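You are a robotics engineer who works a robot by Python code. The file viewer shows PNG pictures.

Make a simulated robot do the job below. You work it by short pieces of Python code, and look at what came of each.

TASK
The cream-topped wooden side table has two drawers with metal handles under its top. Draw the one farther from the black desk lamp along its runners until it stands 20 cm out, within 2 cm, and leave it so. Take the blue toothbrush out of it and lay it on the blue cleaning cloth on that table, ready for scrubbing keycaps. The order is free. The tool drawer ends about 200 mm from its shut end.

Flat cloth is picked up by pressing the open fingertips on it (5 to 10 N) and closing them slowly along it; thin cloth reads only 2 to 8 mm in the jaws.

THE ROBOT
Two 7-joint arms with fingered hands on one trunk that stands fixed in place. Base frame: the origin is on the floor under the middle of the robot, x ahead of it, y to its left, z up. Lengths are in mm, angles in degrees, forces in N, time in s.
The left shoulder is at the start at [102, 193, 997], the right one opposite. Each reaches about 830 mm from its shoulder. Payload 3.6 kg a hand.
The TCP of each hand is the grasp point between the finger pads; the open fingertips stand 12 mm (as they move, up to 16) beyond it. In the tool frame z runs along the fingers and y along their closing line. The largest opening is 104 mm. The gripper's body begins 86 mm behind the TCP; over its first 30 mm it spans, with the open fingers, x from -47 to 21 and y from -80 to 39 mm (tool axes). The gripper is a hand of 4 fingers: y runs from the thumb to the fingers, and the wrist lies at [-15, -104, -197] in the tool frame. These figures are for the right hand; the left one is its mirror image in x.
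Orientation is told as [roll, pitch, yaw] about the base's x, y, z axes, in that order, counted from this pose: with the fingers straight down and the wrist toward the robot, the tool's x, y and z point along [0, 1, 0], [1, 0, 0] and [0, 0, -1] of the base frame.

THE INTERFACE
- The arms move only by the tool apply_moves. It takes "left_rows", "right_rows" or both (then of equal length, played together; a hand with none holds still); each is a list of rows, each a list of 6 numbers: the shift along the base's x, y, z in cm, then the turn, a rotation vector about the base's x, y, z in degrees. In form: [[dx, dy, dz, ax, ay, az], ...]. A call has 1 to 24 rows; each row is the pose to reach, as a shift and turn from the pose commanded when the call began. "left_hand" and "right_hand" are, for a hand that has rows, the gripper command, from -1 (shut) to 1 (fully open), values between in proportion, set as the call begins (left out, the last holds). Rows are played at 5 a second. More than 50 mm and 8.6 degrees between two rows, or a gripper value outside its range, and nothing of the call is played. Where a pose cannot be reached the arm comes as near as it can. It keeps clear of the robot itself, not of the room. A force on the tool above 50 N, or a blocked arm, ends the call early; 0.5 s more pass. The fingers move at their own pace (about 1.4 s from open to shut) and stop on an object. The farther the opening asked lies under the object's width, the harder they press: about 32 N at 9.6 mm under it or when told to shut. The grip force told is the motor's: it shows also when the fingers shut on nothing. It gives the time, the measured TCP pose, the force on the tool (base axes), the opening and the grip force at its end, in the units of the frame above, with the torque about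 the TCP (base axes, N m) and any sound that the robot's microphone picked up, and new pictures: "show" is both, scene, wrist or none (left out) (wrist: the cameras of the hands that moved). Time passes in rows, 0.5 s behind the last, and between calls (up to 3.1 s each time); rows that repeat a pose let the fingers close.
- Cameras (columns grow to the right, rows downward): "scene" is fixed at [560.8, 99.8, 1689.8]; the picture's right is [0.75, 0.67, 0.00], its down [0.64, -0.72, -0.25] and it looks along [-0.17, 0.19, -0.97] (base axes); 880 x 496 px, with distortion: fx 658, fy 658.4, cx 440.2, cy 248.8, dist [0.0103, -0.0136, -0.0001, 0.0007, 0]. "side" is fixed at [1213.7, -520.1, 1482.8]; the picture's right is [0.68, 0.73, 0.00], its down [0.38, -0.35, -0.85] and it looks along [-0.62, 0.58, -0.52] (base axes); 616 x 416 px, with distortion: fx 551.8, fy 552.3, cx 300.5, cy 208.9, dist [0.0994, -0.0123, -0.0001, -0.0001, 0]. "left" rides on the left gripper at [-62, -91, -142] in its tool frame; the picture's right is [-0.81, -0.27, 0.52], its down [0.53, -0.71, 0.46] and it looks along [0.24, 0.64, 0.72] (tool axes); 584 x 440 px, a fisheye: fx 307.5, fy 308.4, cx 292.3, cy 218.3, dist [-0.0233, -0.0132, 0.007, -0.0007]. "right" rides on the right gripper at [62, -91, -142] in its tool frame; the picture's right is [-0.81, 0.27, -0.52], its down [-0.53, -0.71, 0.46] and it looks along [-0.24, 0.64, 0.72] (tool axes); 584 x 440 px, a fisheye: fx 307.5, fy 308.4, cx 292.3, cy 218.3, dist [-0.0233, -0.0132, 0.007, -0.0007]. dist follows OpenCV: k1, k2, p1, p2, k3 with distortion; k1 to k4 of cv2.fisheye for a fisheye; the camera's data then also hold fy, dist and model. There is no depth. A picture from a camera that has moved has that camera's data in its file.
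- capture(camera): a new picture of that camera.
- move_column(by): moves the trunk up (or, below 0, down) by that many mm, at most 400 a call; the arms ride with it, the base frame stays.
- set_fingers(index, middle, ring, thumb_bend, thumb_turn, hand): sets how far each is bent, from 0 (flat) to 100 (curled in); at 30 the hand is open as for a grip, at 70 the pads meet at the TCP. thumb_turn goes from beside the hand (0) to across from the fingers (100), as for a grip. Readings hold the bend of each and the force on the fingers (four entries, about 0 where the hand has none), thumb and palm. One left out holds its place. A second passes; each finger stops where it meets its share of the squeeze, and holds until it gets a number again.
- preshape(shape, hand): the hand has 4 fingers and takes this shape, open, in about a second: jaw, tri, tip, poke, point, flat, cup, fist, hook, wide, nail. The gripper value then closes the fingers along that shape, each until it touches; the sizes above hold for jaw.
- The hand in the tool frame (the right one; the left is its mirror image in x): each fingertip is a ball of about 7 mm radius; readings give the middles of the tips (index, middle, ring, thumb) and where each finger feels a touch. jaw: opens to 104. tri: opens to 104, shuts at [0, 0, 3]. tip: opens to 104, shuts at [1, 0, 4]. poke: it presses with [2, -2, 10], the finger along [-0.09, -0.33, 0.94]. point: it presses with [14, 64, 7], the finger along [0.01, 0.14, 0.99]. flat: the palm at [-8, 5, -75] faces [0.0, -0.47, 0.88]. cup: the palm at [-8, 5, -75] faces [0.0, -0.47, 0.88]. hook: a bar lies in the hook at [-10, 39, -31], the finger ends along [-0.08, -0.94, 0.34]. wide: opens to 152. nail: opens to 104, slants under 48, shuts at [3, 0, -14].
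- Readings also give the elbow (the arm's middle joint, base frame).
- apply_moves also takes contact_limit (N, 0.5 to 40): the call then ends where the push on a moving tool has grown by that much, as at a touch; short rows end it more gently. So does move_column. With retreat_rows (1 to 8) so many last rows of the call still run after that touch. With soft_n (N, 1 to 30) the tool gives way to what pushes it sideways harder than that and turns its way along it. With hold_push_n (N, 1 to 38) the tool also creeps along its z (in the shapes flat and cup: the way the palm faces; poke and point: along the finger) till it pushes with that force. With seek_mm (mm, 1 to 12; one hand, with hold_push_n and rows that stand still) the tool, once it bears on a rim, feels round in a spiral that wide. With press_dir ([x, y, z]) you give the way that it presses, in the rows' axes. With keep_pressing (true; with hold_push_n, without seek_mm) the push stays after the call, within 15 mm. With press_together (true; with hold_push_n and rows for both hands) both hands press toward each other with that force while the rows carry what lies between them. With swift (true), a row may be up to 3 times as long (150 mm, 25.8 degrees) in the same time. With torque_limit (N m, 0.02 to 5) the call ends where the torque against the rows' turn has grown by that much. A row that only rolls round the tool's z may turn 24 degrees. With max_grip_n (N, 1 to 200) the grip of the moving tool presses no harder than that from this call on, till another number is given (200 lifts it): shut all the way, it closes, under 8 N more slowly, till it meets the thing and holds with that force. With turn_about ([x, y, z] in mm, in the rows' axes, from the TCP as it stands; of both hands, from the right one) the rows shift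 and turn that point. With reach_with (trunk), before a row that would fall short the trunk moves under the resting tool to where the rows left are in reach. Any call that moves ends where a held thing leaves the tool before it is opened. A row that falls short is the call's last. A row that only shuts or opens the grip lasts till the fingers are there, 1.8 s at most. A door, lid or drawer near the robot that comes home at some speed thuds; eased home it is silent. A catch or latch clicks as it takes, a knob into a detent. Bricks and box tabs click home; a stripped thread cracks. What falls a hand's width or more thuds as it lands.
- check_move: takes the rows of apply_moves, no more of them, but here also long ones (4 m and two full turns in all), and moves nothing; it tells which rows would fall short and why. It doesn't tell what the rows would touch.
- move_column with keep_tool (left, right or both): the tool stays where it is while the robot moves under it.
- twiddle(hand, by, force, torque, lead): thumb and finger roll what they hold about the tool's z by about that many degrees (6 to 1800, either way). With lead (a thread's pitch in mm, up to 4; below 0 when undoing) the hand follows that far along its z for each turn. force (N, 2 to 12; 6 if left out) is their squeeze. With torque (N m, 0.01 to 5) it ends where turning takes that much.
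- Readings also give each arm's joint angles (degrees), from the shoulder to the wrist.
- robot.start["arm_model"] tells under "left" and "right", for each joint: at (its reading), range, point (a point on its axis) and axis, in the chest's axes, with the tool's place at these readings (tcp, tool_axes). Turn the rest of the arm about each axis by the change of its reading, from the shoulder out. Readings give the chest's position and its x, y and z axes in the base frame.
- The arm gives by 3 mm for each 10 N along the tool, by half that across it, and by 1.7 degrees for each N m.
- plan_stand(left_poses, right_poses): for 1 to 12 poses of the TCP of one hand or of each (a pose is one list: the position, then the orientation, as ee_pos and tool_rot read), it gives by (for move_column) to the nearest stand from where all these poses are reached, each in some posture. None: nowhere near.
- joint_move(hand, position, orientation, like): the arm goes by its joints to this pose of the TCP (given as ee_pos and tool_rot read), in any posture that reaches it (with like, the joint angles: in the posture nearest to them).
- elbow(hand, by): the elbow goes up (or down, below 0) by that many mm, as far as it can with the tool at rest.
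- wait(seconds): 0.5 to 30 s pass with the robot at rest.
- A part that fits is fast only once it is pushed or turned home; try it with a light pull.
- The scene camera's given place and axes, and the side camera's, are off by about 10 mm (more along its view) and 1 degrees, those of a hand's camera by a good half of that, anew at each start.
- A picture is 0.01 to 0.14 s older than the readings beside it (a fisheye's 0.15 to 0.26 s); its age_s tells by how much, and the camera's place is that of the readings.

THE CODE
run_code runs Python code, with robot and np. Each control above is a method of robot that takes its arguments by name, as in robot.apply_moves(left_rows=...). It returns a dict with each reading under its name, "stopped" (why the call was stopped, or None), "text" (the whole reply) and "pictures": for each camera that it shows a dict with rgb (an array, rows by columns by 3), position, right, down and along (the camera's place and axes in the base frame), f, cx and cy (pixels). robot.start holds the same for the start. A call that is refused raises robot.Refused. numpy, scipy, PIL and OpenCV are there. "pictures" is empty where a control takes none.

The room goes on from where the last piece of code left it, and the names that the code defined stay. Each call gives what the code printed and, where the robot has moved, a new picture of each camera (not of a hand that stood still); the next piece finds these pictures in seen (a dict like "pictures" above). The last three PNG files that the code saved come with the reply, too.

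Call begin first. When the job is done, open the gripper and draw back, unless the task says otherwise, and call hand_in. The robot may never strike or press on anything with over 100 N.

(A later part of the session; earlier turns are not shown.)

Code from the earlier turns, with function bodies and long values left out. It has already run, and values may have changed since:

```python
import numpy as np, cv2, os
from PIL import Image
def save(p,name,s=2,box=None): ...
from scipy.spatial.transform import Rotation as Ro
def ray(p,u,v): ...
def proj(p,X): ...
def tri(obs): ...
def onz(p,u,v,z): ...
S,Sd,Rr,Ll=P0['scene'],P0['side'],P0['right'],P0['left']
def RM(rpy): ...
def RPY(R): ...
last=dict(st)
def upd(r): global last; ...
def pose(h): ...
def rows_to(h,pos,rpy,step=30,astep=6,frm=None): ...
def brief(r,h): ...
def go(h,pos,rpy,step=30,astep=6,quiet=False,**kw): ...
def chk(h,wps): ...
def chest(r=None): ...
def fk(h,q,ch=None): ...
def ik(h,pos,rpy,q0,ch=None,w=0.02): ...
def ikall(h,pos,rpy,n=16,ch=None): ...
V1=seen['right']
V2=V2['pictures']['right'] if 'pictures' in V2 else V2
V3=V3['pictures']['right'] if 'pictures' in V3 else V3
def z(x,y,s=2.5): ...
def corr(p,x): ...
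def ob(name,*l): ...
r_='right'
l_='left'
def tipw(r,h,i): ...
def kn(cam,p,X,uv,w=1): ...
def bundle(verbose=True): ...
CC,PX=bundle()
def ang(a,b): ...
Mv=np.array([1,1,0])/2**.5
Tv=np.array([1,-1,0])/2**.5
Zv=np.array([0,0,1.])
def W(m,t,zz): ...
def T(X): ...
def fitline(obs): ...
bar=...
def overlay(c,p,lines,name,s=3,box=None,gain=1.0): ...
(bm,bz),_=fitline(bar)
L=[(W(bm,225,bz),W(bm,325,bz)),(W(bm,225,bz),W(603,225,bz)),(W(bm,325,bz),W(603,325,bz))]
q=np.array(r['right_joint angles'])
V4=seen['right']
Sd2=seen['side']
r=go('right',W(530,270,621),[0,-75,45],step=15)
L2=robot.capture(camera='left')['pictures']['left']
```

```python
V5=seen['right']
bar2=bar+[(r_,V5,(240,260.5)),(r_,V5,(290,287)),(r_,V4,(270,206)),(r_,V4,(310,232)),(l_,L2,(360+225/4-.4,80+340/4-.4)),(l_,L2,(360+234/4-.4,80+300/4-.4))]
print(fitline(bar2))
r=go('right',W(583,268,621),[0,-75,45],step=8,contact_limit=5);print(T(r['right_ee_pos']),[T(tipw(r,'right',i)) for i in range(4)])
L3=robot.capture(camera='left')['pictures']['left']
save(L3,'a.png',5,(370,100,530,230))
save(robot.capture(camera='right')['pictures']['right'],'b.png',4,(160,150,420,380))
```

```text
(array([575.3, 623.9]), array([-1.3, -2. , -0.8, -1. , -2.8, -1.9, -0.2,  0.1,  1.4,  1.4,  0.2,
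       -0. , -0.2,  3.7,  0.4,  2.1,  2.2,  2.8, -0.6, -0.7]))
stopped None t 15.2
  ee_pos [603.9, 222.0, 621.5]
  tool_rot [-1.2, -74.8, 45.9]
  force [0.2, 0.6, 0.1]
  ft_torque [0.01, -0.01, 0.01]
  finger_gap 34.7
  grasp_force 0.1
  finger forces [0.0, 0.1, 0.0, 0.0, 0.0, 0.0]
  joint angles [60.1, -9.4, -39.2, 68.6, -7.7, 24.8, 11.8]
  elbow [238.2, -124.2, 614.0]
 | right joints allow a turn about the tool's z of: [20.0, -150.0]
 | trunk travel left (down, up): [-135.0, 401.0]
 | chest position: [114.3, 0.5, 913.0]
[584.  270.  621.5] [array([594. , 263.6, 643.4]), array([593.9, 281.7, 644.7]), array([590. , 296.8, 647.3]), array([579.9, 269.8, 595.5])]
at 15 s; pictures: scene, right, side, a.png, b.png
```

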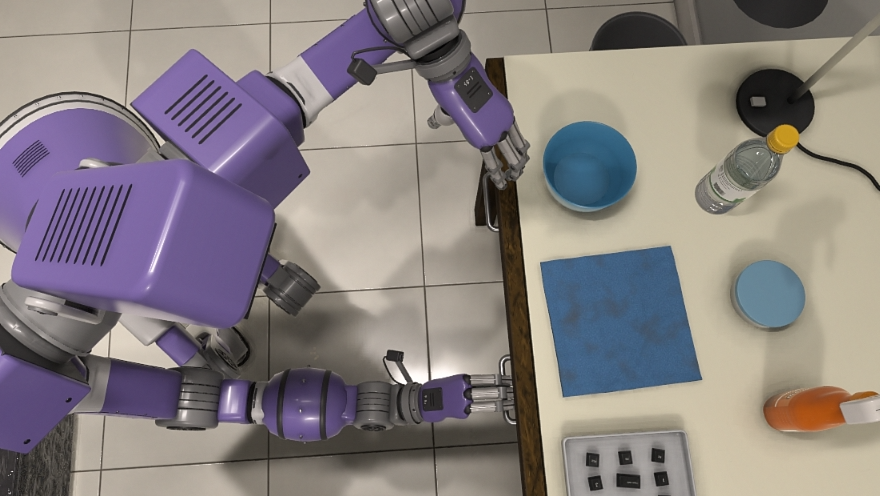

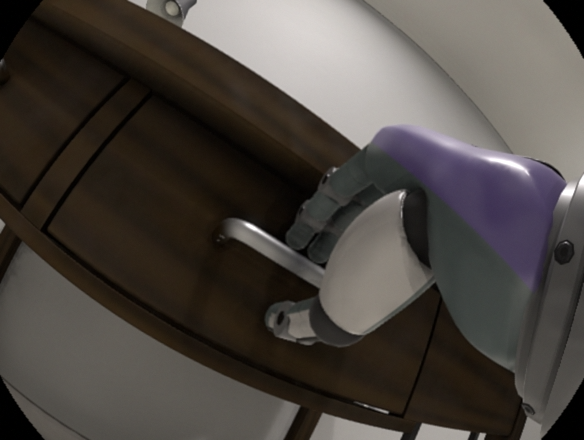

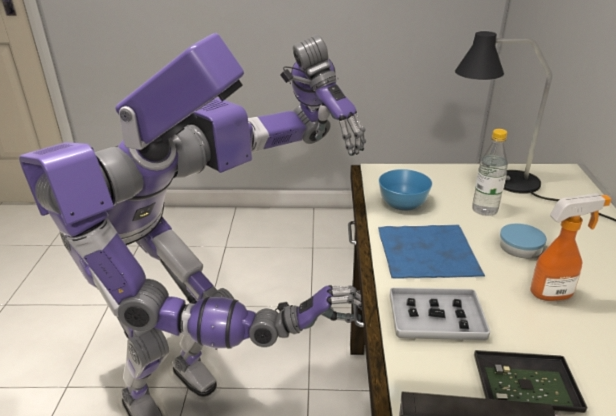

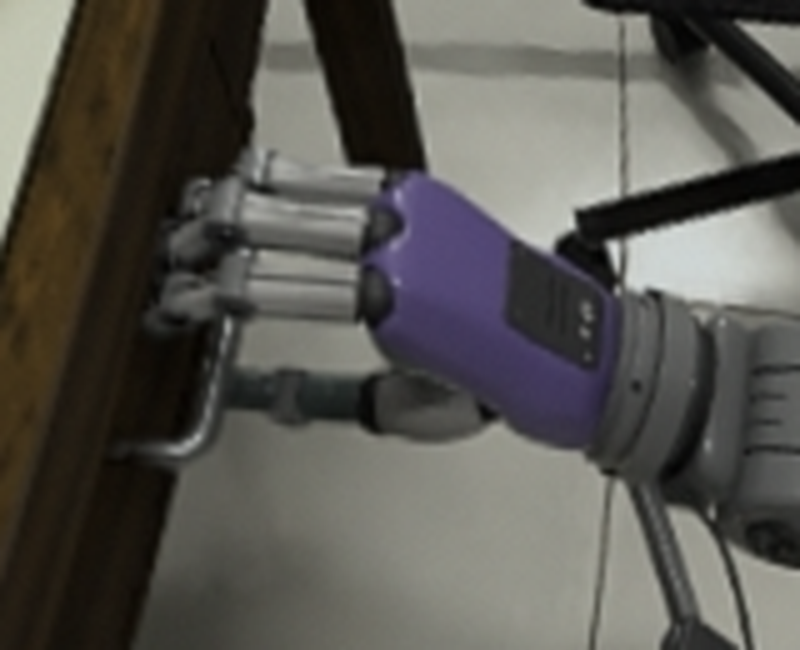

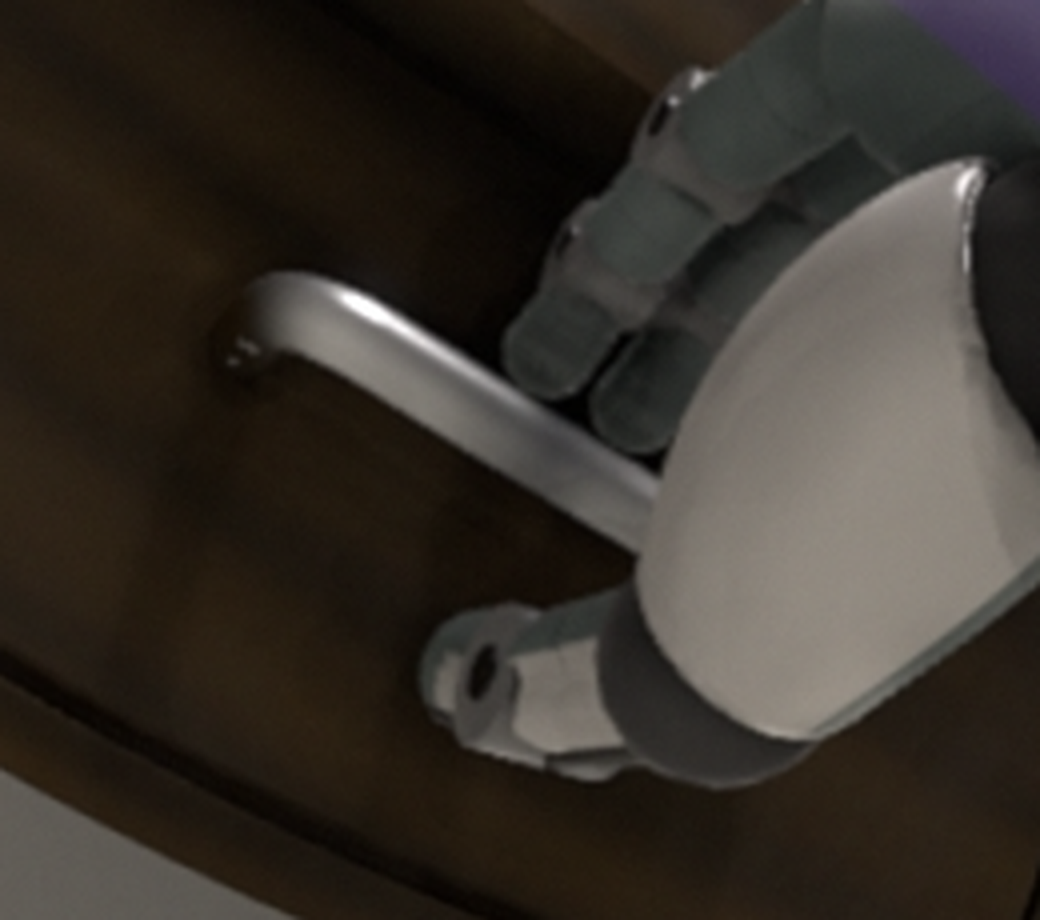

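```python
Sshut=seen['scene'];Sdshut=seen['side']
r=upd(robot.apply_moves(right_rows=[[0]*6]*6,right_hand=-1,max_grip_n=25));brief(r,'right');print(r['right_fingertips'],T(r['right_ee_pos']))
print([l for l in r['text'].split('\n') if 'touch' in l])
p_grip=np.array(r['right_ee_pos'])
Vg=robot.capture(camera='right')['pictures']['right']
save(Vg,'b.png',4,(160,150,420,380))
```

```text
stopped None t 17.6
  ee_pos [604.4, 222.5, 621.0]
  tool_rot [-0.9, -74.8, 45.7]
  force [2.1, 2.1, -0.6]
  ft_torque [0.01, 0.06, 0.1]
  finger_gap 0.0
  grasp_force 25.0
  finger forces [15.0, 0.0, 3.9, 0.0, 25.5, 0.0]
  joint angles [60.3, -9.4, -39.2, 68.3, -7.7, 24.9, 12.0]
  elbow [240.8, -122.9, 612.7]
 | right joints allow a turn about the tool's z of: [20.0, -150.0]
 | trunk travel left (down, up): [-135.0, 401.0]
 | chest position: [114.4, 0.6, 913.0]
[[6.1, 3.4, 5.1], [-9.7, 2.4, 1.1], [-28.4, 2.2, 1.1], [-0.2, -3.9, 1.9]] [584.7 270.  621. ]
['right_touch: [[6.9, 5.7, -10.6], -, [-27.9, 4.4, -7.0], [1.0, -3.6, -6.5]]']
at 18 s; pictures: scene, right, side, b.png
```

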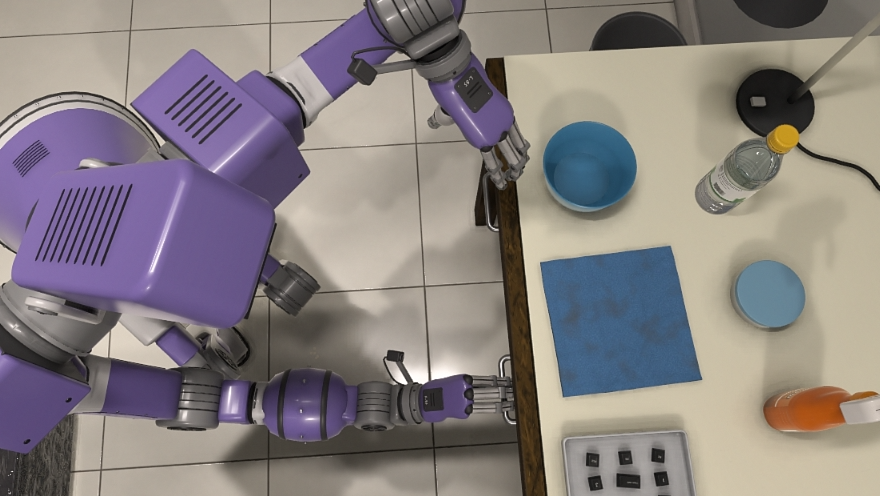

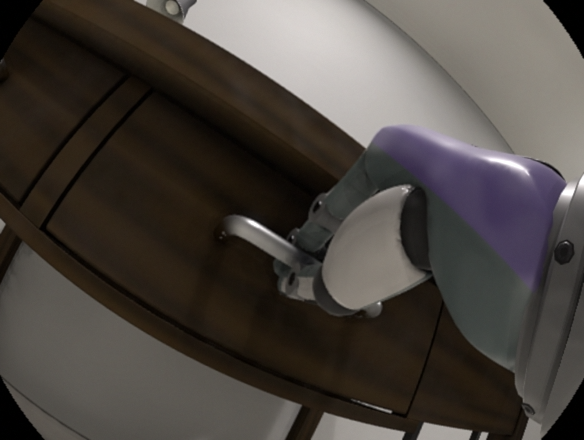

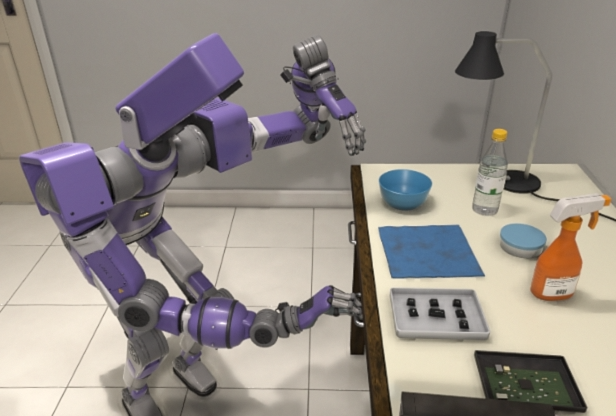

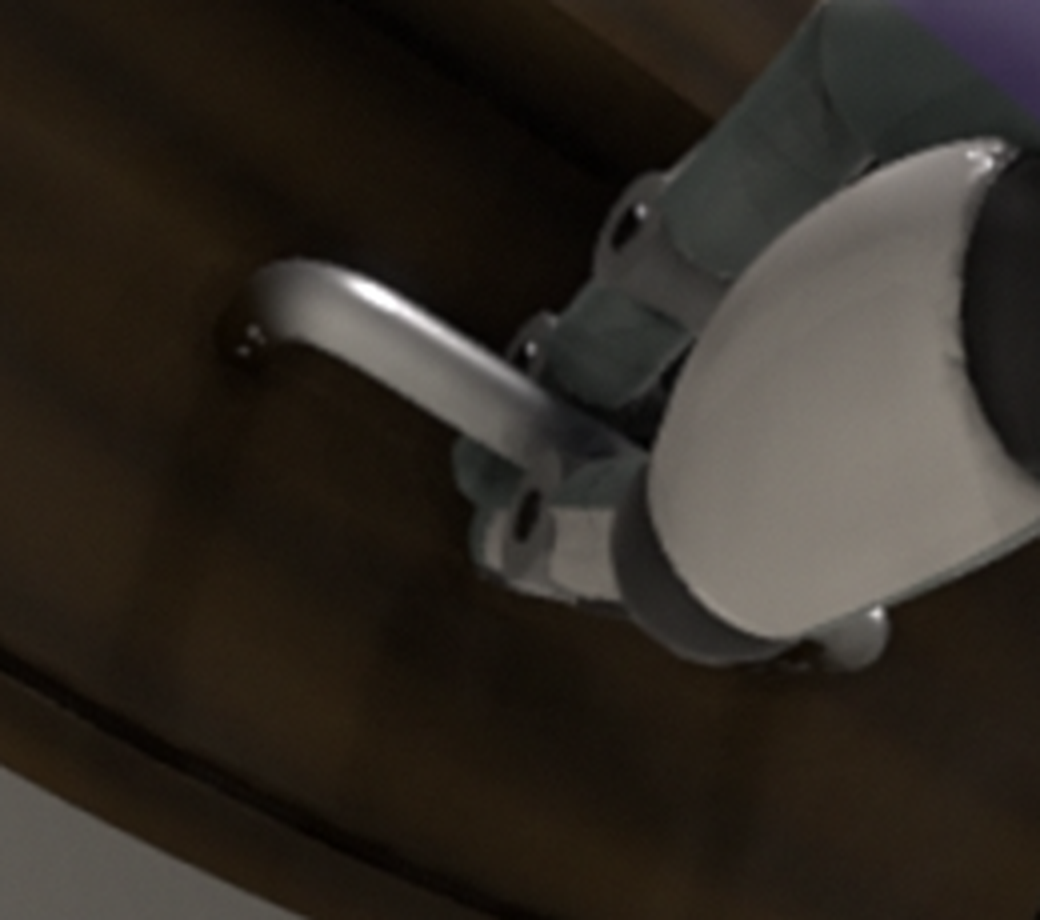

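```python
def pull(d,n,**kw):
    rows=[list(np.r_[-Mv*d*i/n/10,0,0,0]) for i in range(1,n+1)]
    r=upd(robot.apply_moves(right_rows=rows,**kw));brief(r,'right');print('moved (m,t,z)',T(np.array(r['right_ee_pos'])-p_grip),'force',T(r['right_force']));print([l for l in r['text'].split('\n') if 'touch' in l]);return r
r=pull(40,10,contact_limit=25)
```

```text
stopped None t 20.0
  ee_pos [576.6, 195.2, 619.3]
  tool_rot [-0.9, -74.8, 45.7]
  force [4.4, 0.5, 0.7]
  ft_torque [0.06, 0.04, 0.13]
  finger_gap 0.0
  grasp_force 24.7
  finger forces [14.9, 0.0, 3.9, 0.0, 26.7, 0.0]
  joint angles [57.5, -0.3, -46.0, 79.3, 10.4, 22.2, -0.7]
  elbow [225.0, -167.8, 603.1]
 | right joints allow a turn about the tool's z of: [40.0, -160.0]
 | trunk travel left (down, up): [-135.0, 401.0]
 | chest position: [114.7, -0.0, 914.3]
moved (m,t,z) [-39.   -0.4  -1.7] force [3.5 2.8 0.7]
['right_touch: [[6.5, 4.0, -10.6], -, [-29.6, 2.9, -6.8], [0.6, -3.2, -6.0]]']
at 20 s; pictures: scene, right, side
```

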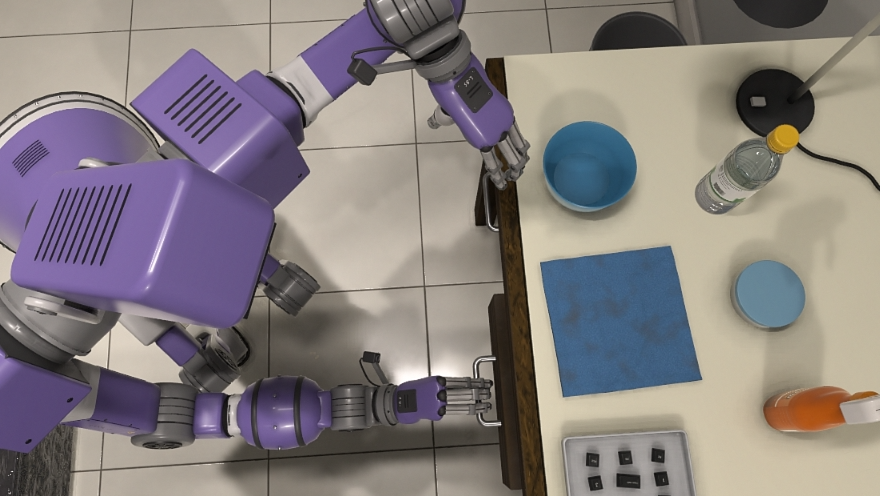

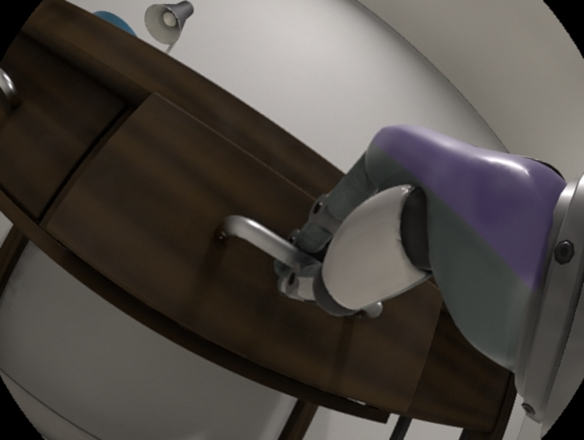

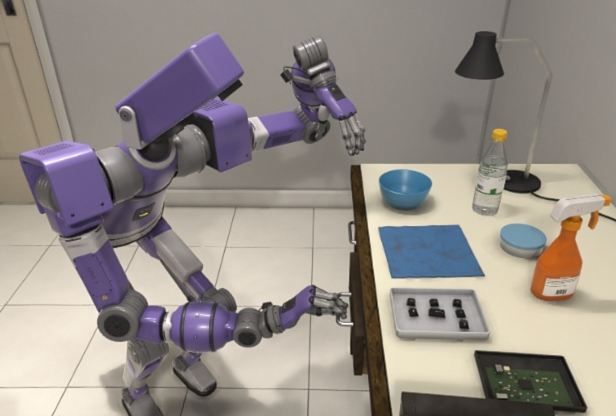

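```python
r=pull(120,20,contact_limit=15)
```

```text
stopped None t 25.3
  ee_pos [491.9, 110.7, 620.9]
  tool_rot [-1.0, -74.8, 45.8]
  force [1.9, 2.1, -0.6]
  ft_torque [0.02, 0.02, 0.12]
  finger_gap 0.0
  grasp_force 24.3
  finger forces [15.3, 0.0, 5.3, 0.1, 25.6, 0.1]
  joint angles [41.6, 15.4, -43.7, 103.4, 10.5, 20.3, -0.9]
  elbow [142.4, -256.7, 591.5]
 | right joints allow a turn about the tool's z of: [40.0, -230.0]
 | trunk travel left (down, up): [-135.0, 401.0]
 | chest position: [114.7, 0.3, 914.3]
moved (m,t,z) [-1.586e+02 -5.000e-01 -1.000e-01] force [ 2.8 -0.1 -0.6]
['right_touch: [[6.7, 5.2, -12.9], -, [-27.6, 2.9, -7.7], [0.5, -4.3, -7.0]]']
at 25 s; pictures: scene, right, side
```

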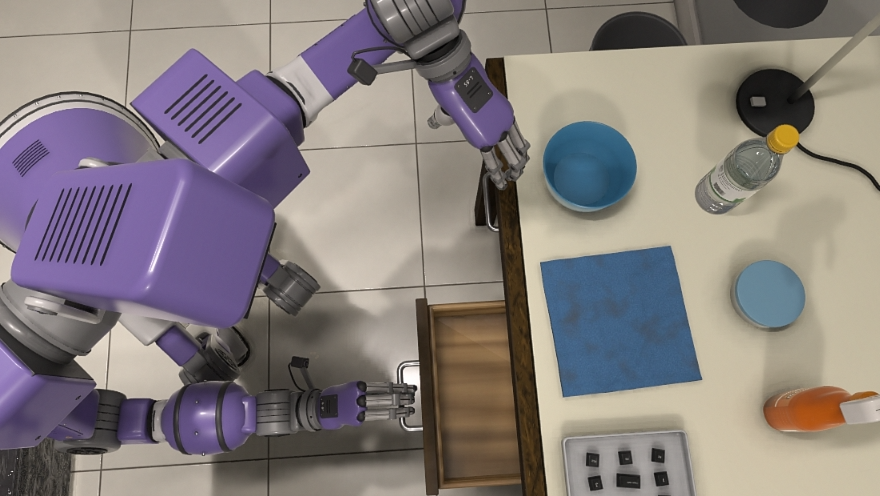

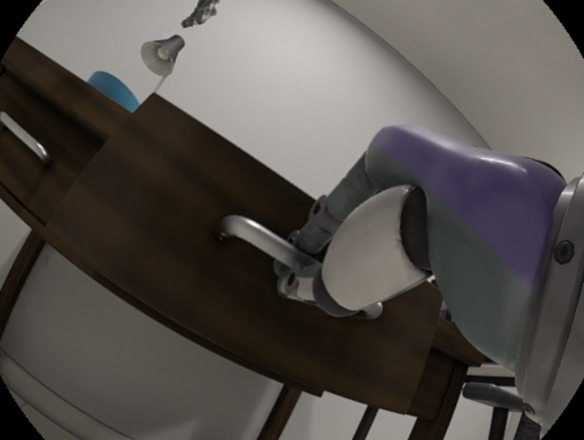

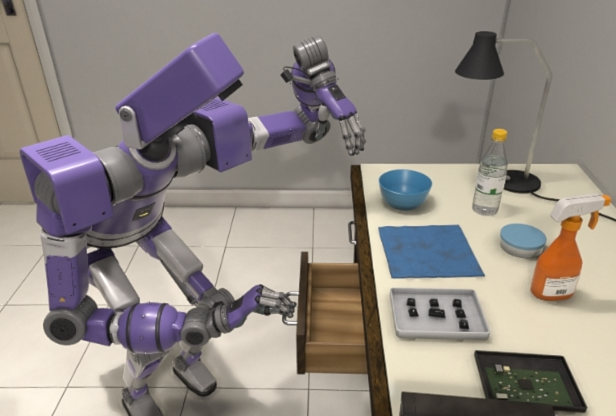

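```python
r=pull(42,14,contact_limit=8)
L4=robot.capture(camera='left')['pictures']['left']
save(L4,'a.png',4,(300,80,584,320))
```

```text
stopped None t 28.7
  ee_pos [462.0, 80.5, 621.6]
  tool_rot [-0.9, -74.9, 46.0]
  force [3.1, 1.8, 1.0]
  ft_torque [0.01, 0.05, 0.17]
  finger_gap 0.0
  grasp_force 25.0
  finger forces [14.9, 0.0, 5.0, 0.0, 25.7, 0.1]
  joint angles [36.0, 20.8, -42.2, 109.4, 10.7, 22.0, -0.8]
  elbow [110.8, -285.5, 602.7]
 | right joints allow a turn about the tool's z of: [40.0, -230.0]
 | trunk travel left (down, up): [-135.0, 401.0]
 | chest position: [114.6, 0.2, 914.3]
moved (m,t,z) [-201.1   -0.3    0.6] force [3.5 0.9 1. ]
['right_touch: [[7.5, 5.0, -11.6], -, [-29.2, 3.7, -6.6], [0.4, -2.5, -5.6]]']
at 29 s; pictures: scene, right, side, a.png
```

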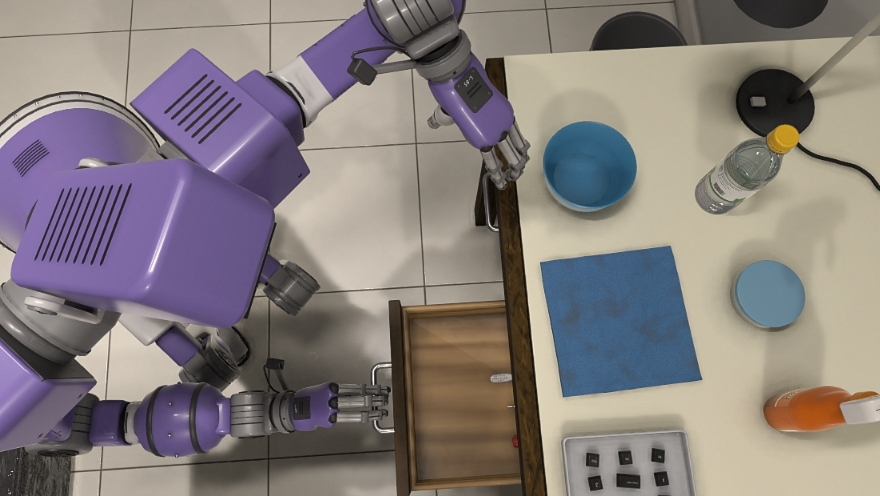

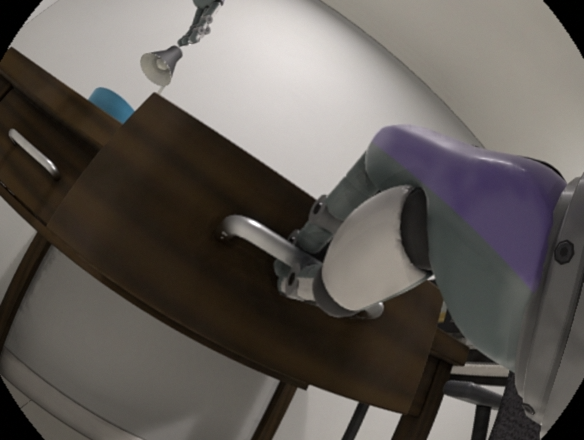

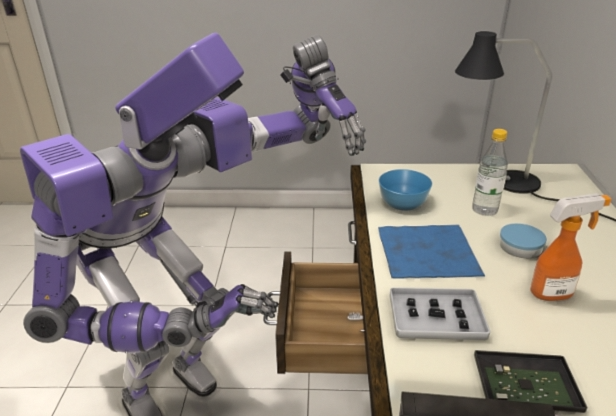

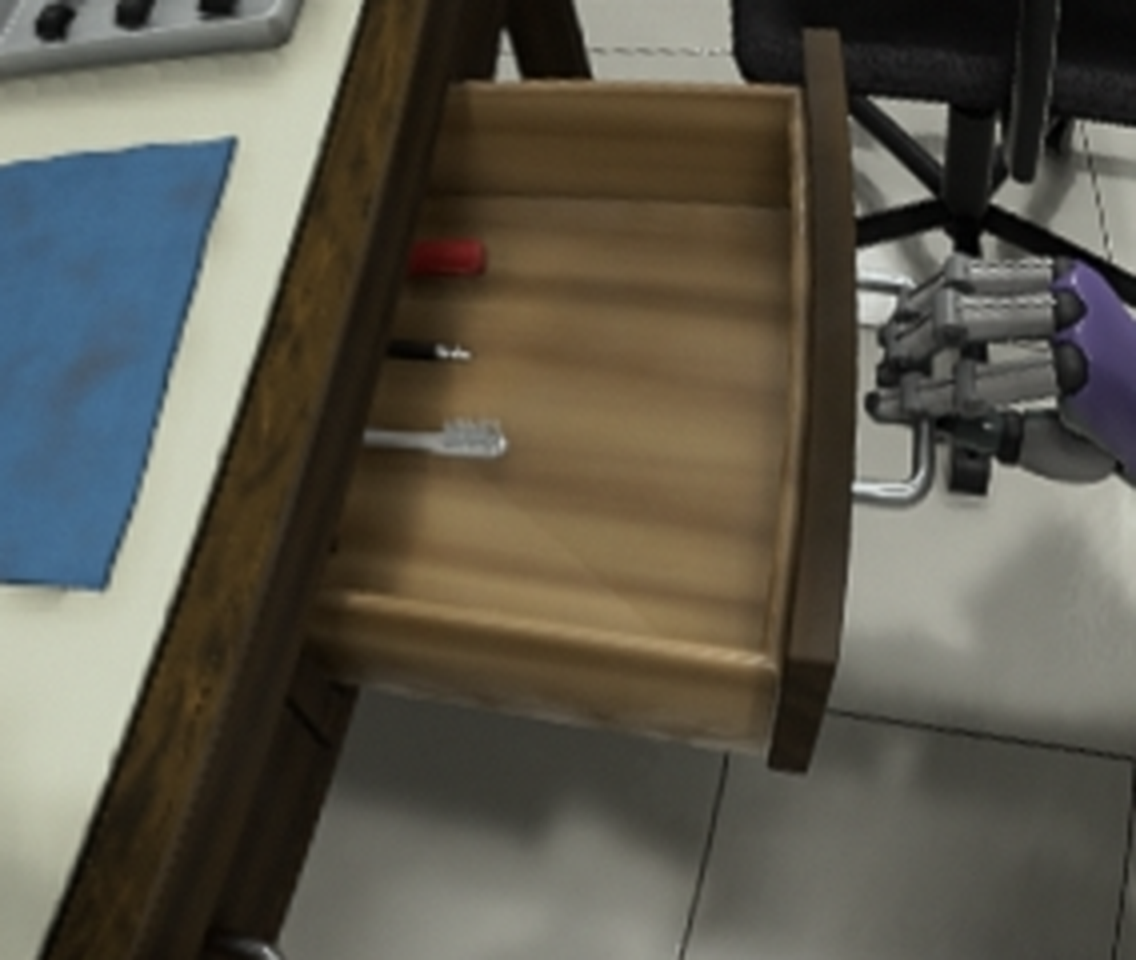

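```python
S3=seen['scene'];Sd3=seen['side']
def C(c,p): return corr(p,CC[c])
def zz(x,y,s,x0,y0): return (x0+(x+.5)/s-.5,y0+(y+.5)/s-.5)
print('left knee',tri([(C('scene',S3),290,283),(C('side',Sd2),217,303)]))
X,e=tri([(C('scene',S3),490,378),(C('side',Sd3),347.5,316),(C('left',L4),*zz(507,443,4,300,80))]);print('brush tip',T(X),e)
X,e=tri([(C('scene',S3),389,301),(C('side',Sd3),284,251.5),(C('left',L4),*zz(836,660,4,300,80))]);print('front top-left corner',T(X),e)
chk('right',[(W(m,270,621),pose('right')[1]) for m in [350,320,290,260,230,200]])
```

```text
left knee (array([167.2, 113. , 424. ]), [3.2, 3.2])
brush tip [558.3 254.3 583.3] [1.4, 1.4, 0.7]
front top-left corner [404.  134.3 679.9] [1.5, 1.0, 0.7]
every row is in reach
right fingertips at the last pose, as now bent (base frame): [[330.0, -43.0, 623.0], [338.0, -56.0, 621.0], [350.0, -71.0, 621.0], [331.0, -50.0, 616.0]]
at 29 s; pictures: scene, side
```

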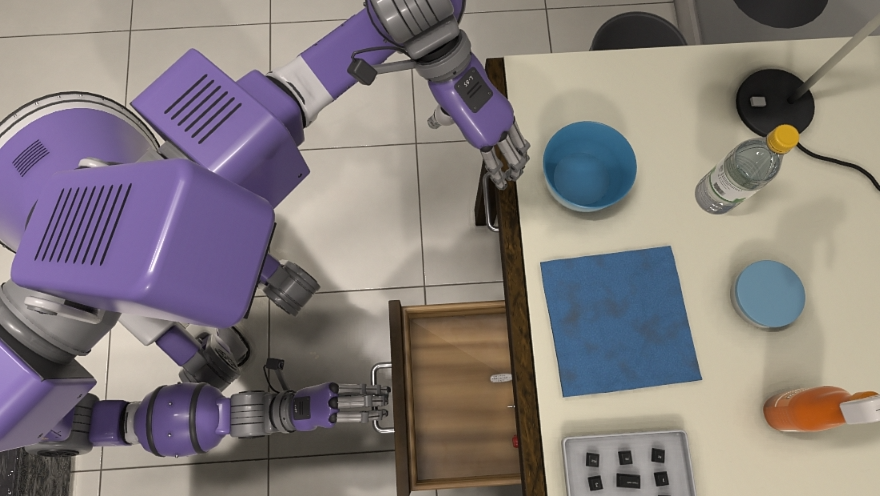

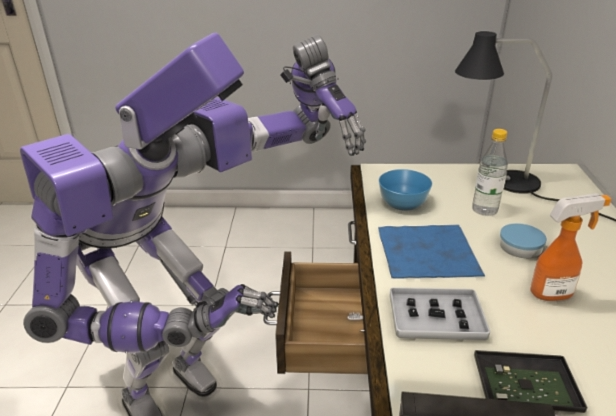

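```python
r=pull(60,20,contact_limit=7)
L5=robot.capture(camera='left')['pictures']['left']
save(L5,'a.png',4,(300,80,584,320))
```

```text
stopped None t 33.1
  ee_pos [418.5, 37.7, 622.3]
  tool_rot [-0.7, -74.9, 45.5]
  force [2.5, 1.9, -0.3]
  ft_torque [0.01, 0.01, 0.12]
  finger_gap 0.0
  grasp_force 24.8
  finger forces [14.0, 0.0, 3.8, 0.0, 27.0, 0.1]
  joint angles [27.5, 29.3, -39.9, 116.9, 13.5, 26.2, -3.0]
  elbow [77.8, -330.6, 624.0]
 | right joints allow a turn about the tool's z of: [50.0, -170.0]
 | trunk travel left (down, up): [-135.0, 401.0]
 | chest position: [113.7, -0.4, 912.5]
moved (m,t,z) [-262.1   -0.8    1.3] force [ 3.1  0.4 -0.3]
['right_touch: [[7.1, 5.4, -12.1], -, [-29.0, 2.1, -8.5], [0.4, -3.2, -5.9]]']
at 33 s; pictures: scene, right, side, a.png
```

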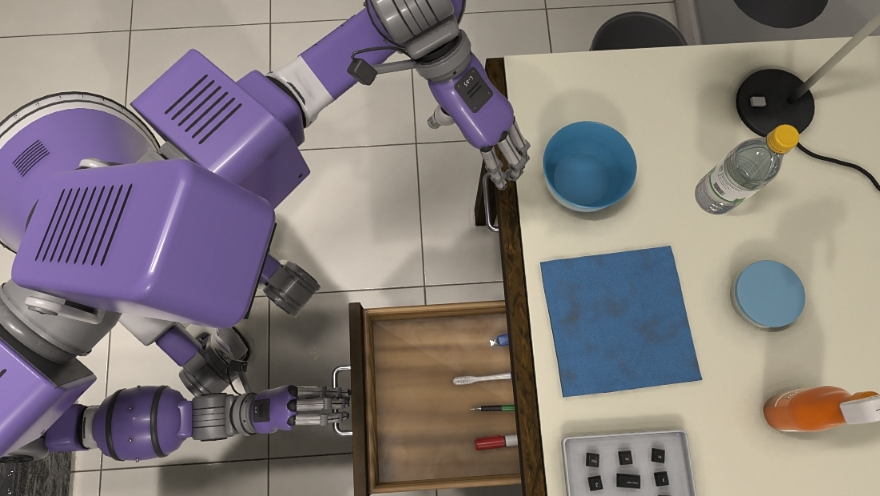

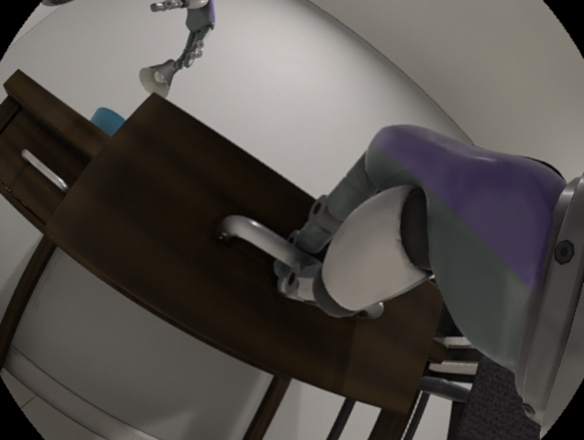

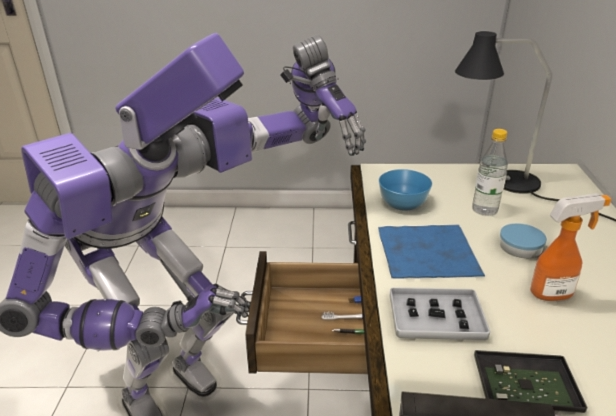

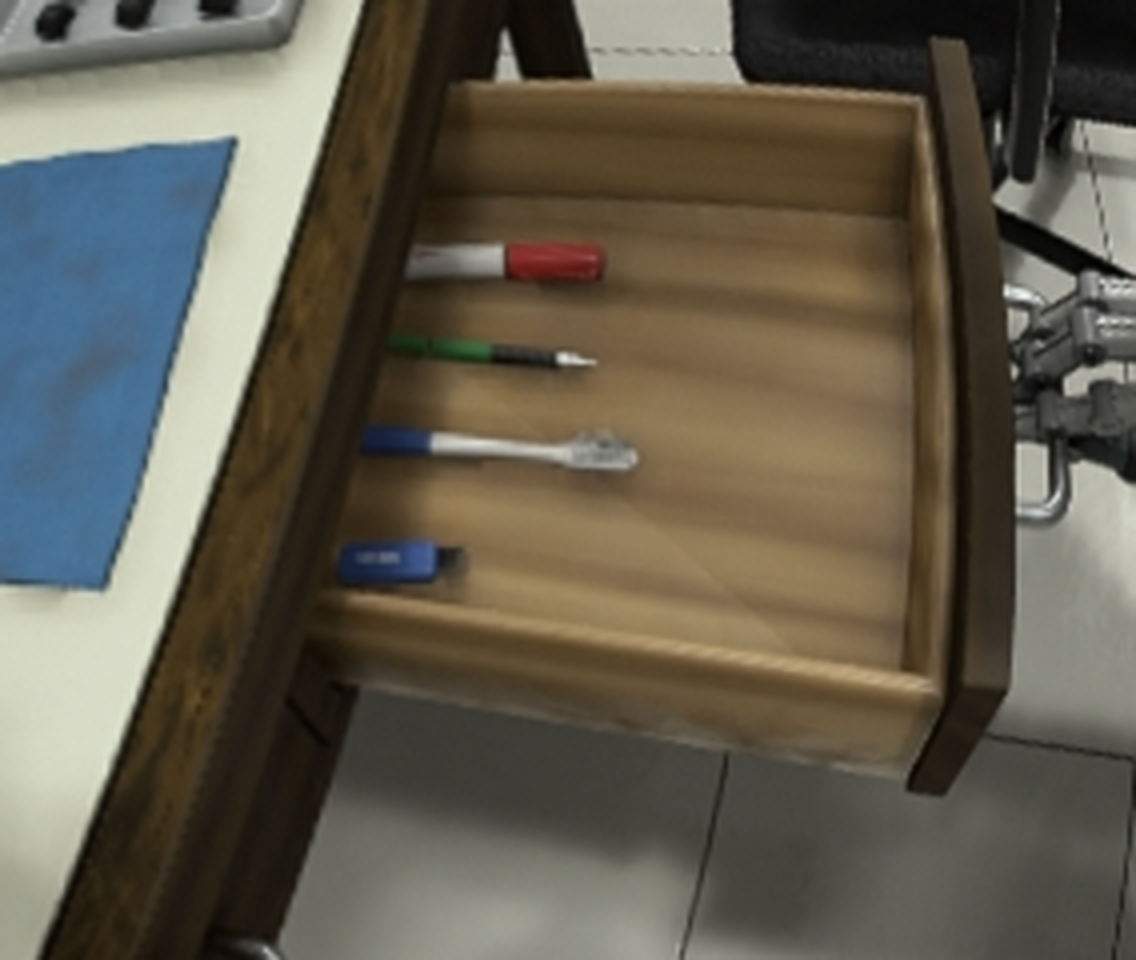

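```python
r=pull(60,22,contact_limit=6)
L6=robot.capture(camera='left')['pictures']['left']
save(L6,'a.png',4,(300,80,584,320))
```

```text
stopped stopped in row 16 (right hand): the force on the tool changed by as much as was asked; the commanded pose now lies on the row's line, as far along as the tool got t 36.9
  ee_pos [393.8, 12.5, 621.5]
  tool_rot [-1.1, -74.8, 45.7]
  force [3.3, 2.8, 1.4]
  ft_torque [-0.01, 0.05, 0.05]
  finger_gap 0.0
  grasp_force 25.6
  finger forces [13.2, 0.0, 3.8, 0.1, 25.7, 0.0]
  joint angles [21.9, 33.9, -37.7, 119.9, 13.8, 29.8, -3.2]
  elbow [50.9, -352.1, 640.1]
 | right joints allow a turn about the tool's z of: [60.0, -90.0]
 | trunk travel left (down, up): [-135.0, 401.0]
 | chest position: [113.8, -0.4, 912.5]
 | stopped in row 16 (right hand): the force on the tool changed by as much as was asked; the commanded pose now lies on the row's line, as far along as the tool got
moved (m,t,z) [-297.4   -0.4    0.5] force [4.3 0.4 1.4]
['right_touch: [[7.3, 5.5, -11.9], -, [-26.5, 2.4, -7.8], [0.0, -2.6, -4.9]]']
at 37 s; pictures: scene, right, side, a.png
```

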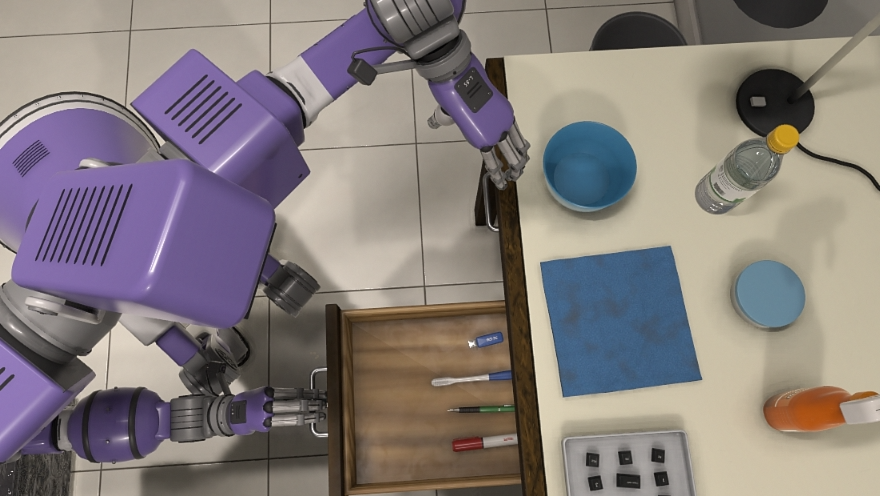

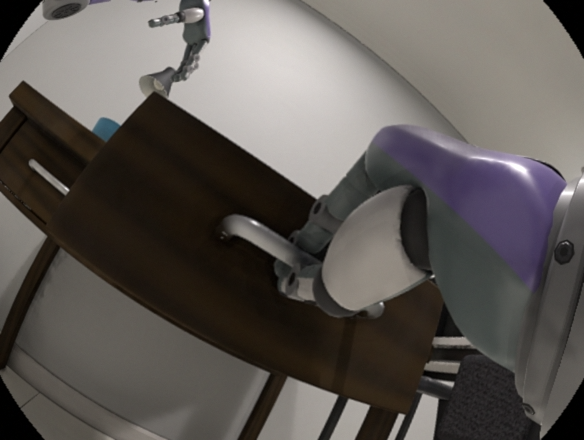

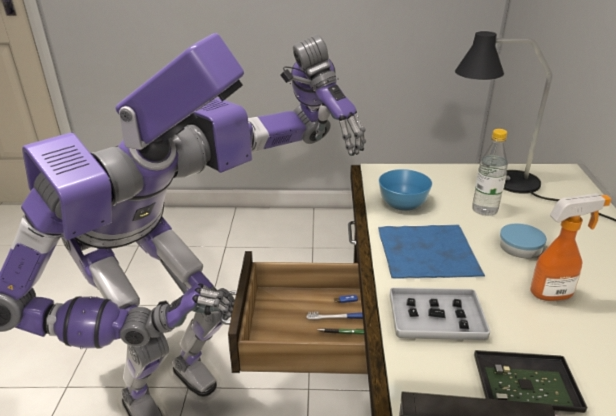

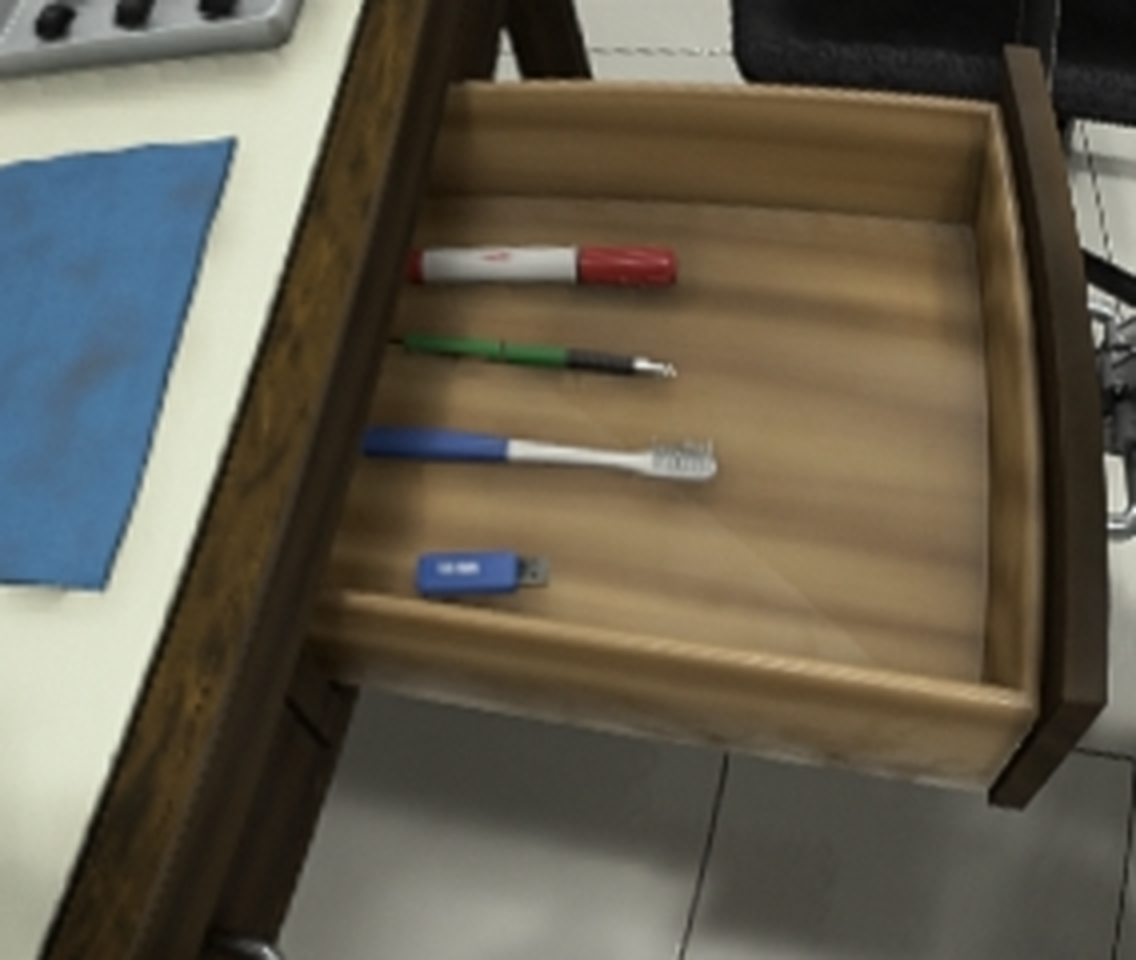

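```python
S4=seen['scene'];Sd4=seen['side']
save(S4,'a.png',6,(400,290,540,470));save(Sd4,'b.png',6,(280,250,390,380))
def t3(nm,s,sd,l):
    o=[]
    if s:o.append((C('scene',S4),*s))
    if sd:o.append((C('side',Sd4),*sd))
    if l:o.append((C('left',L6),*zz(*l,4,300,80)))
    X,e=tri(o);print(nm,T(X),e);return X
t3('tip',(431,383),(306.5,316),(716,467));t3('blue start',(489,377),(339.5,316),(508,449))
t3('left wall front top',(343,311),(251,263),(1030,697));t3('right wall front top',None,(239,343),(993,104))
t3('pen tip',(447,411),(317,330),(677,371));t3('usb',(488,340),(348,298.5),(466,568))
def Rt(yaw,tilt,roll=0):
    # tilt: about the closing line, top leans to -x of the tool
    return RM([0,0,yaw])@Ro.from_euler('y',tilt,degrees=True).as_matrix()@Ro.from_euler('x',roll,degrees=True).as_matrix()
print(Rt(-45,18).round(2),RPY(Rt(-45,18)))
for ps,R in [(W(550,252,585),Rt(-45,18)),(W(450,252,630),Rt(-45,18)),(W(450,252,800),Rt(-45,18)),(np.array([656,388,745]),Rt(4,18)),(np.array([656,388,745]),Rt(-45,18))]:
    print(ps.round(),robot.plan_stand(left_poses=[list(ps)+list(RPY(R))])['by']);ikall('left',ps,R,10)
```

```text
tip [461.5 255.5 581.2] [1.6, 1.5, 0.1]
blue start [551.2 252.2 582.9] [4.6, 10.5, 5.8]
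left wall front top [326.  142.8 650.5] [3.5, 3.6, 2.9]
right wall front top [328.5 413.6 651.8] [0.0, 0.0]
pen tip [485.4 301.7 582.1] [2.0, 2.9, 0.8]
usb [561.9 192.  583.1] [3.1, 1.6, 1.8]
[[ 0.67  0.71  0.22]
 [ 0.67 -0.71  0.22]
 [ 0.31  0.   -0.95]] [ 18.   0. -45.]
[567. 211. 585.] 0.0
  margin 26 [ 57.  27.  -7. 118.  35. -84. -28.] elbow [222. 333. 635.]
  margin 26 [ 63.  46. -25. 118.  42. -71. -12.] elbow [231. 409. 697.]
  margin 26 [ 69.  52. -33. 118.  44. -65.  -6.] elbow [238. 429. 725.]
  margin 5 [ -18.  133.   25.  118. -159.   25. -112.] elbow [336. 411. 984.]
  margin 3 [  97.   64.  -71.  118. -134.   51. -169.] elbow [264. 461. 812.]
  margin 3 [  64.   47.  -26.  118. -137.   70.  169.] elbow [232. 412. 701.]
[496. 140. 630.] 0.0
  margin 6 [ -10.  140.   28.  138. -157.   42. -101.] elbow [ 344.  381. 1026.]
  margin 6 [  90.   58.  -60.  138. -141.   74. -158.] elbow [274. 443. 781.]
  margin 6 [-16. 133.  36. 138.  29. -46.  68.] elbow [335. 407. 994.]
  margin 6 [ 59.  29. -19. 138.  30. -96.  -9.] elbow [228. 337. 639.]
  margin 6 [ 66.  42. -30. 138.  35. -87.   4.] elbow [244. 391. 686.]
  margin 3 [  58.   27.  -18.  138. -151.   97.  169.] elbow [226. 328. 634.]
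[496. 140. 800.] 0.0
  margin 8 [ 126.   57.  -59.  136. -108.   86. -155.] elbow [318. 442. 889.]
  margin 8 [ 19. 134.  36. 136.  81. -39.  37.] elbow [ 242.  406. 1098.]
  margin 3 [  99.   37.  -26.  136. -119.  112. -167.] elbow [355. 371. 777.]
  margin 3 [  28.  144.   25.  136.  -97.   27. -140.] elbow [ 224.  366. 1141.]
  margin 3 [ 27. 144.  25. 136.  83. -27.  40.] elbow [ 224.  366. 1141.]
[656 388 745] 0.0
  margin 20 [ 123.   62.  -69.   94. -128.   79. -152.] elbow [298. 455. 879.]
  margin 17 [ 94.  43. -19.  94.  28. -98.   7.] elbow [328. 397. 770.]
  margin 13 [  91.   32.   -6.   94.   16. -102.   -4.] elbow [345. 354. 740.]
  margin 12 [  93.   11.   15.   94.   -9. -103.  -27.] elbow [378. 257. 721.]
  margin 3 [115. -20.  57.  94. -48. -83. -63.] elbow [419. 108. 817.]
  margin 3 [167. -17. 130.  94.  94.  33.  93.] elbow [ 393.  124. 1053.]
[656 388 745] 0.0
  margin 30 [ 93.  51. -15.  84.  67. -85. -42.] elbow [300. 431. 790.]
  margin 30 [134.  69. -84.  84. -84.  57. 142.] elbow [265. 474. 904.]
  margin 9 [ 124.   -8.   70.   84.  -36. -106. -111.] elbow [439. 173. 858.]
  margin 7 [  94.   23.   19.   84.   32. -108.  -62.] elbow [365. 323. 740.]
  margin 3 [  6. 144.  -4.  84.  17.  27.  83.] elbow [ 303.  377. 1081.]
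  margin 3 [   6.  144.   -5.   85. -161.  -27.  -99.] elbow [ 303.  378. 1081.]
at 37 s; pictures: scene, side, a.png, b.png
```

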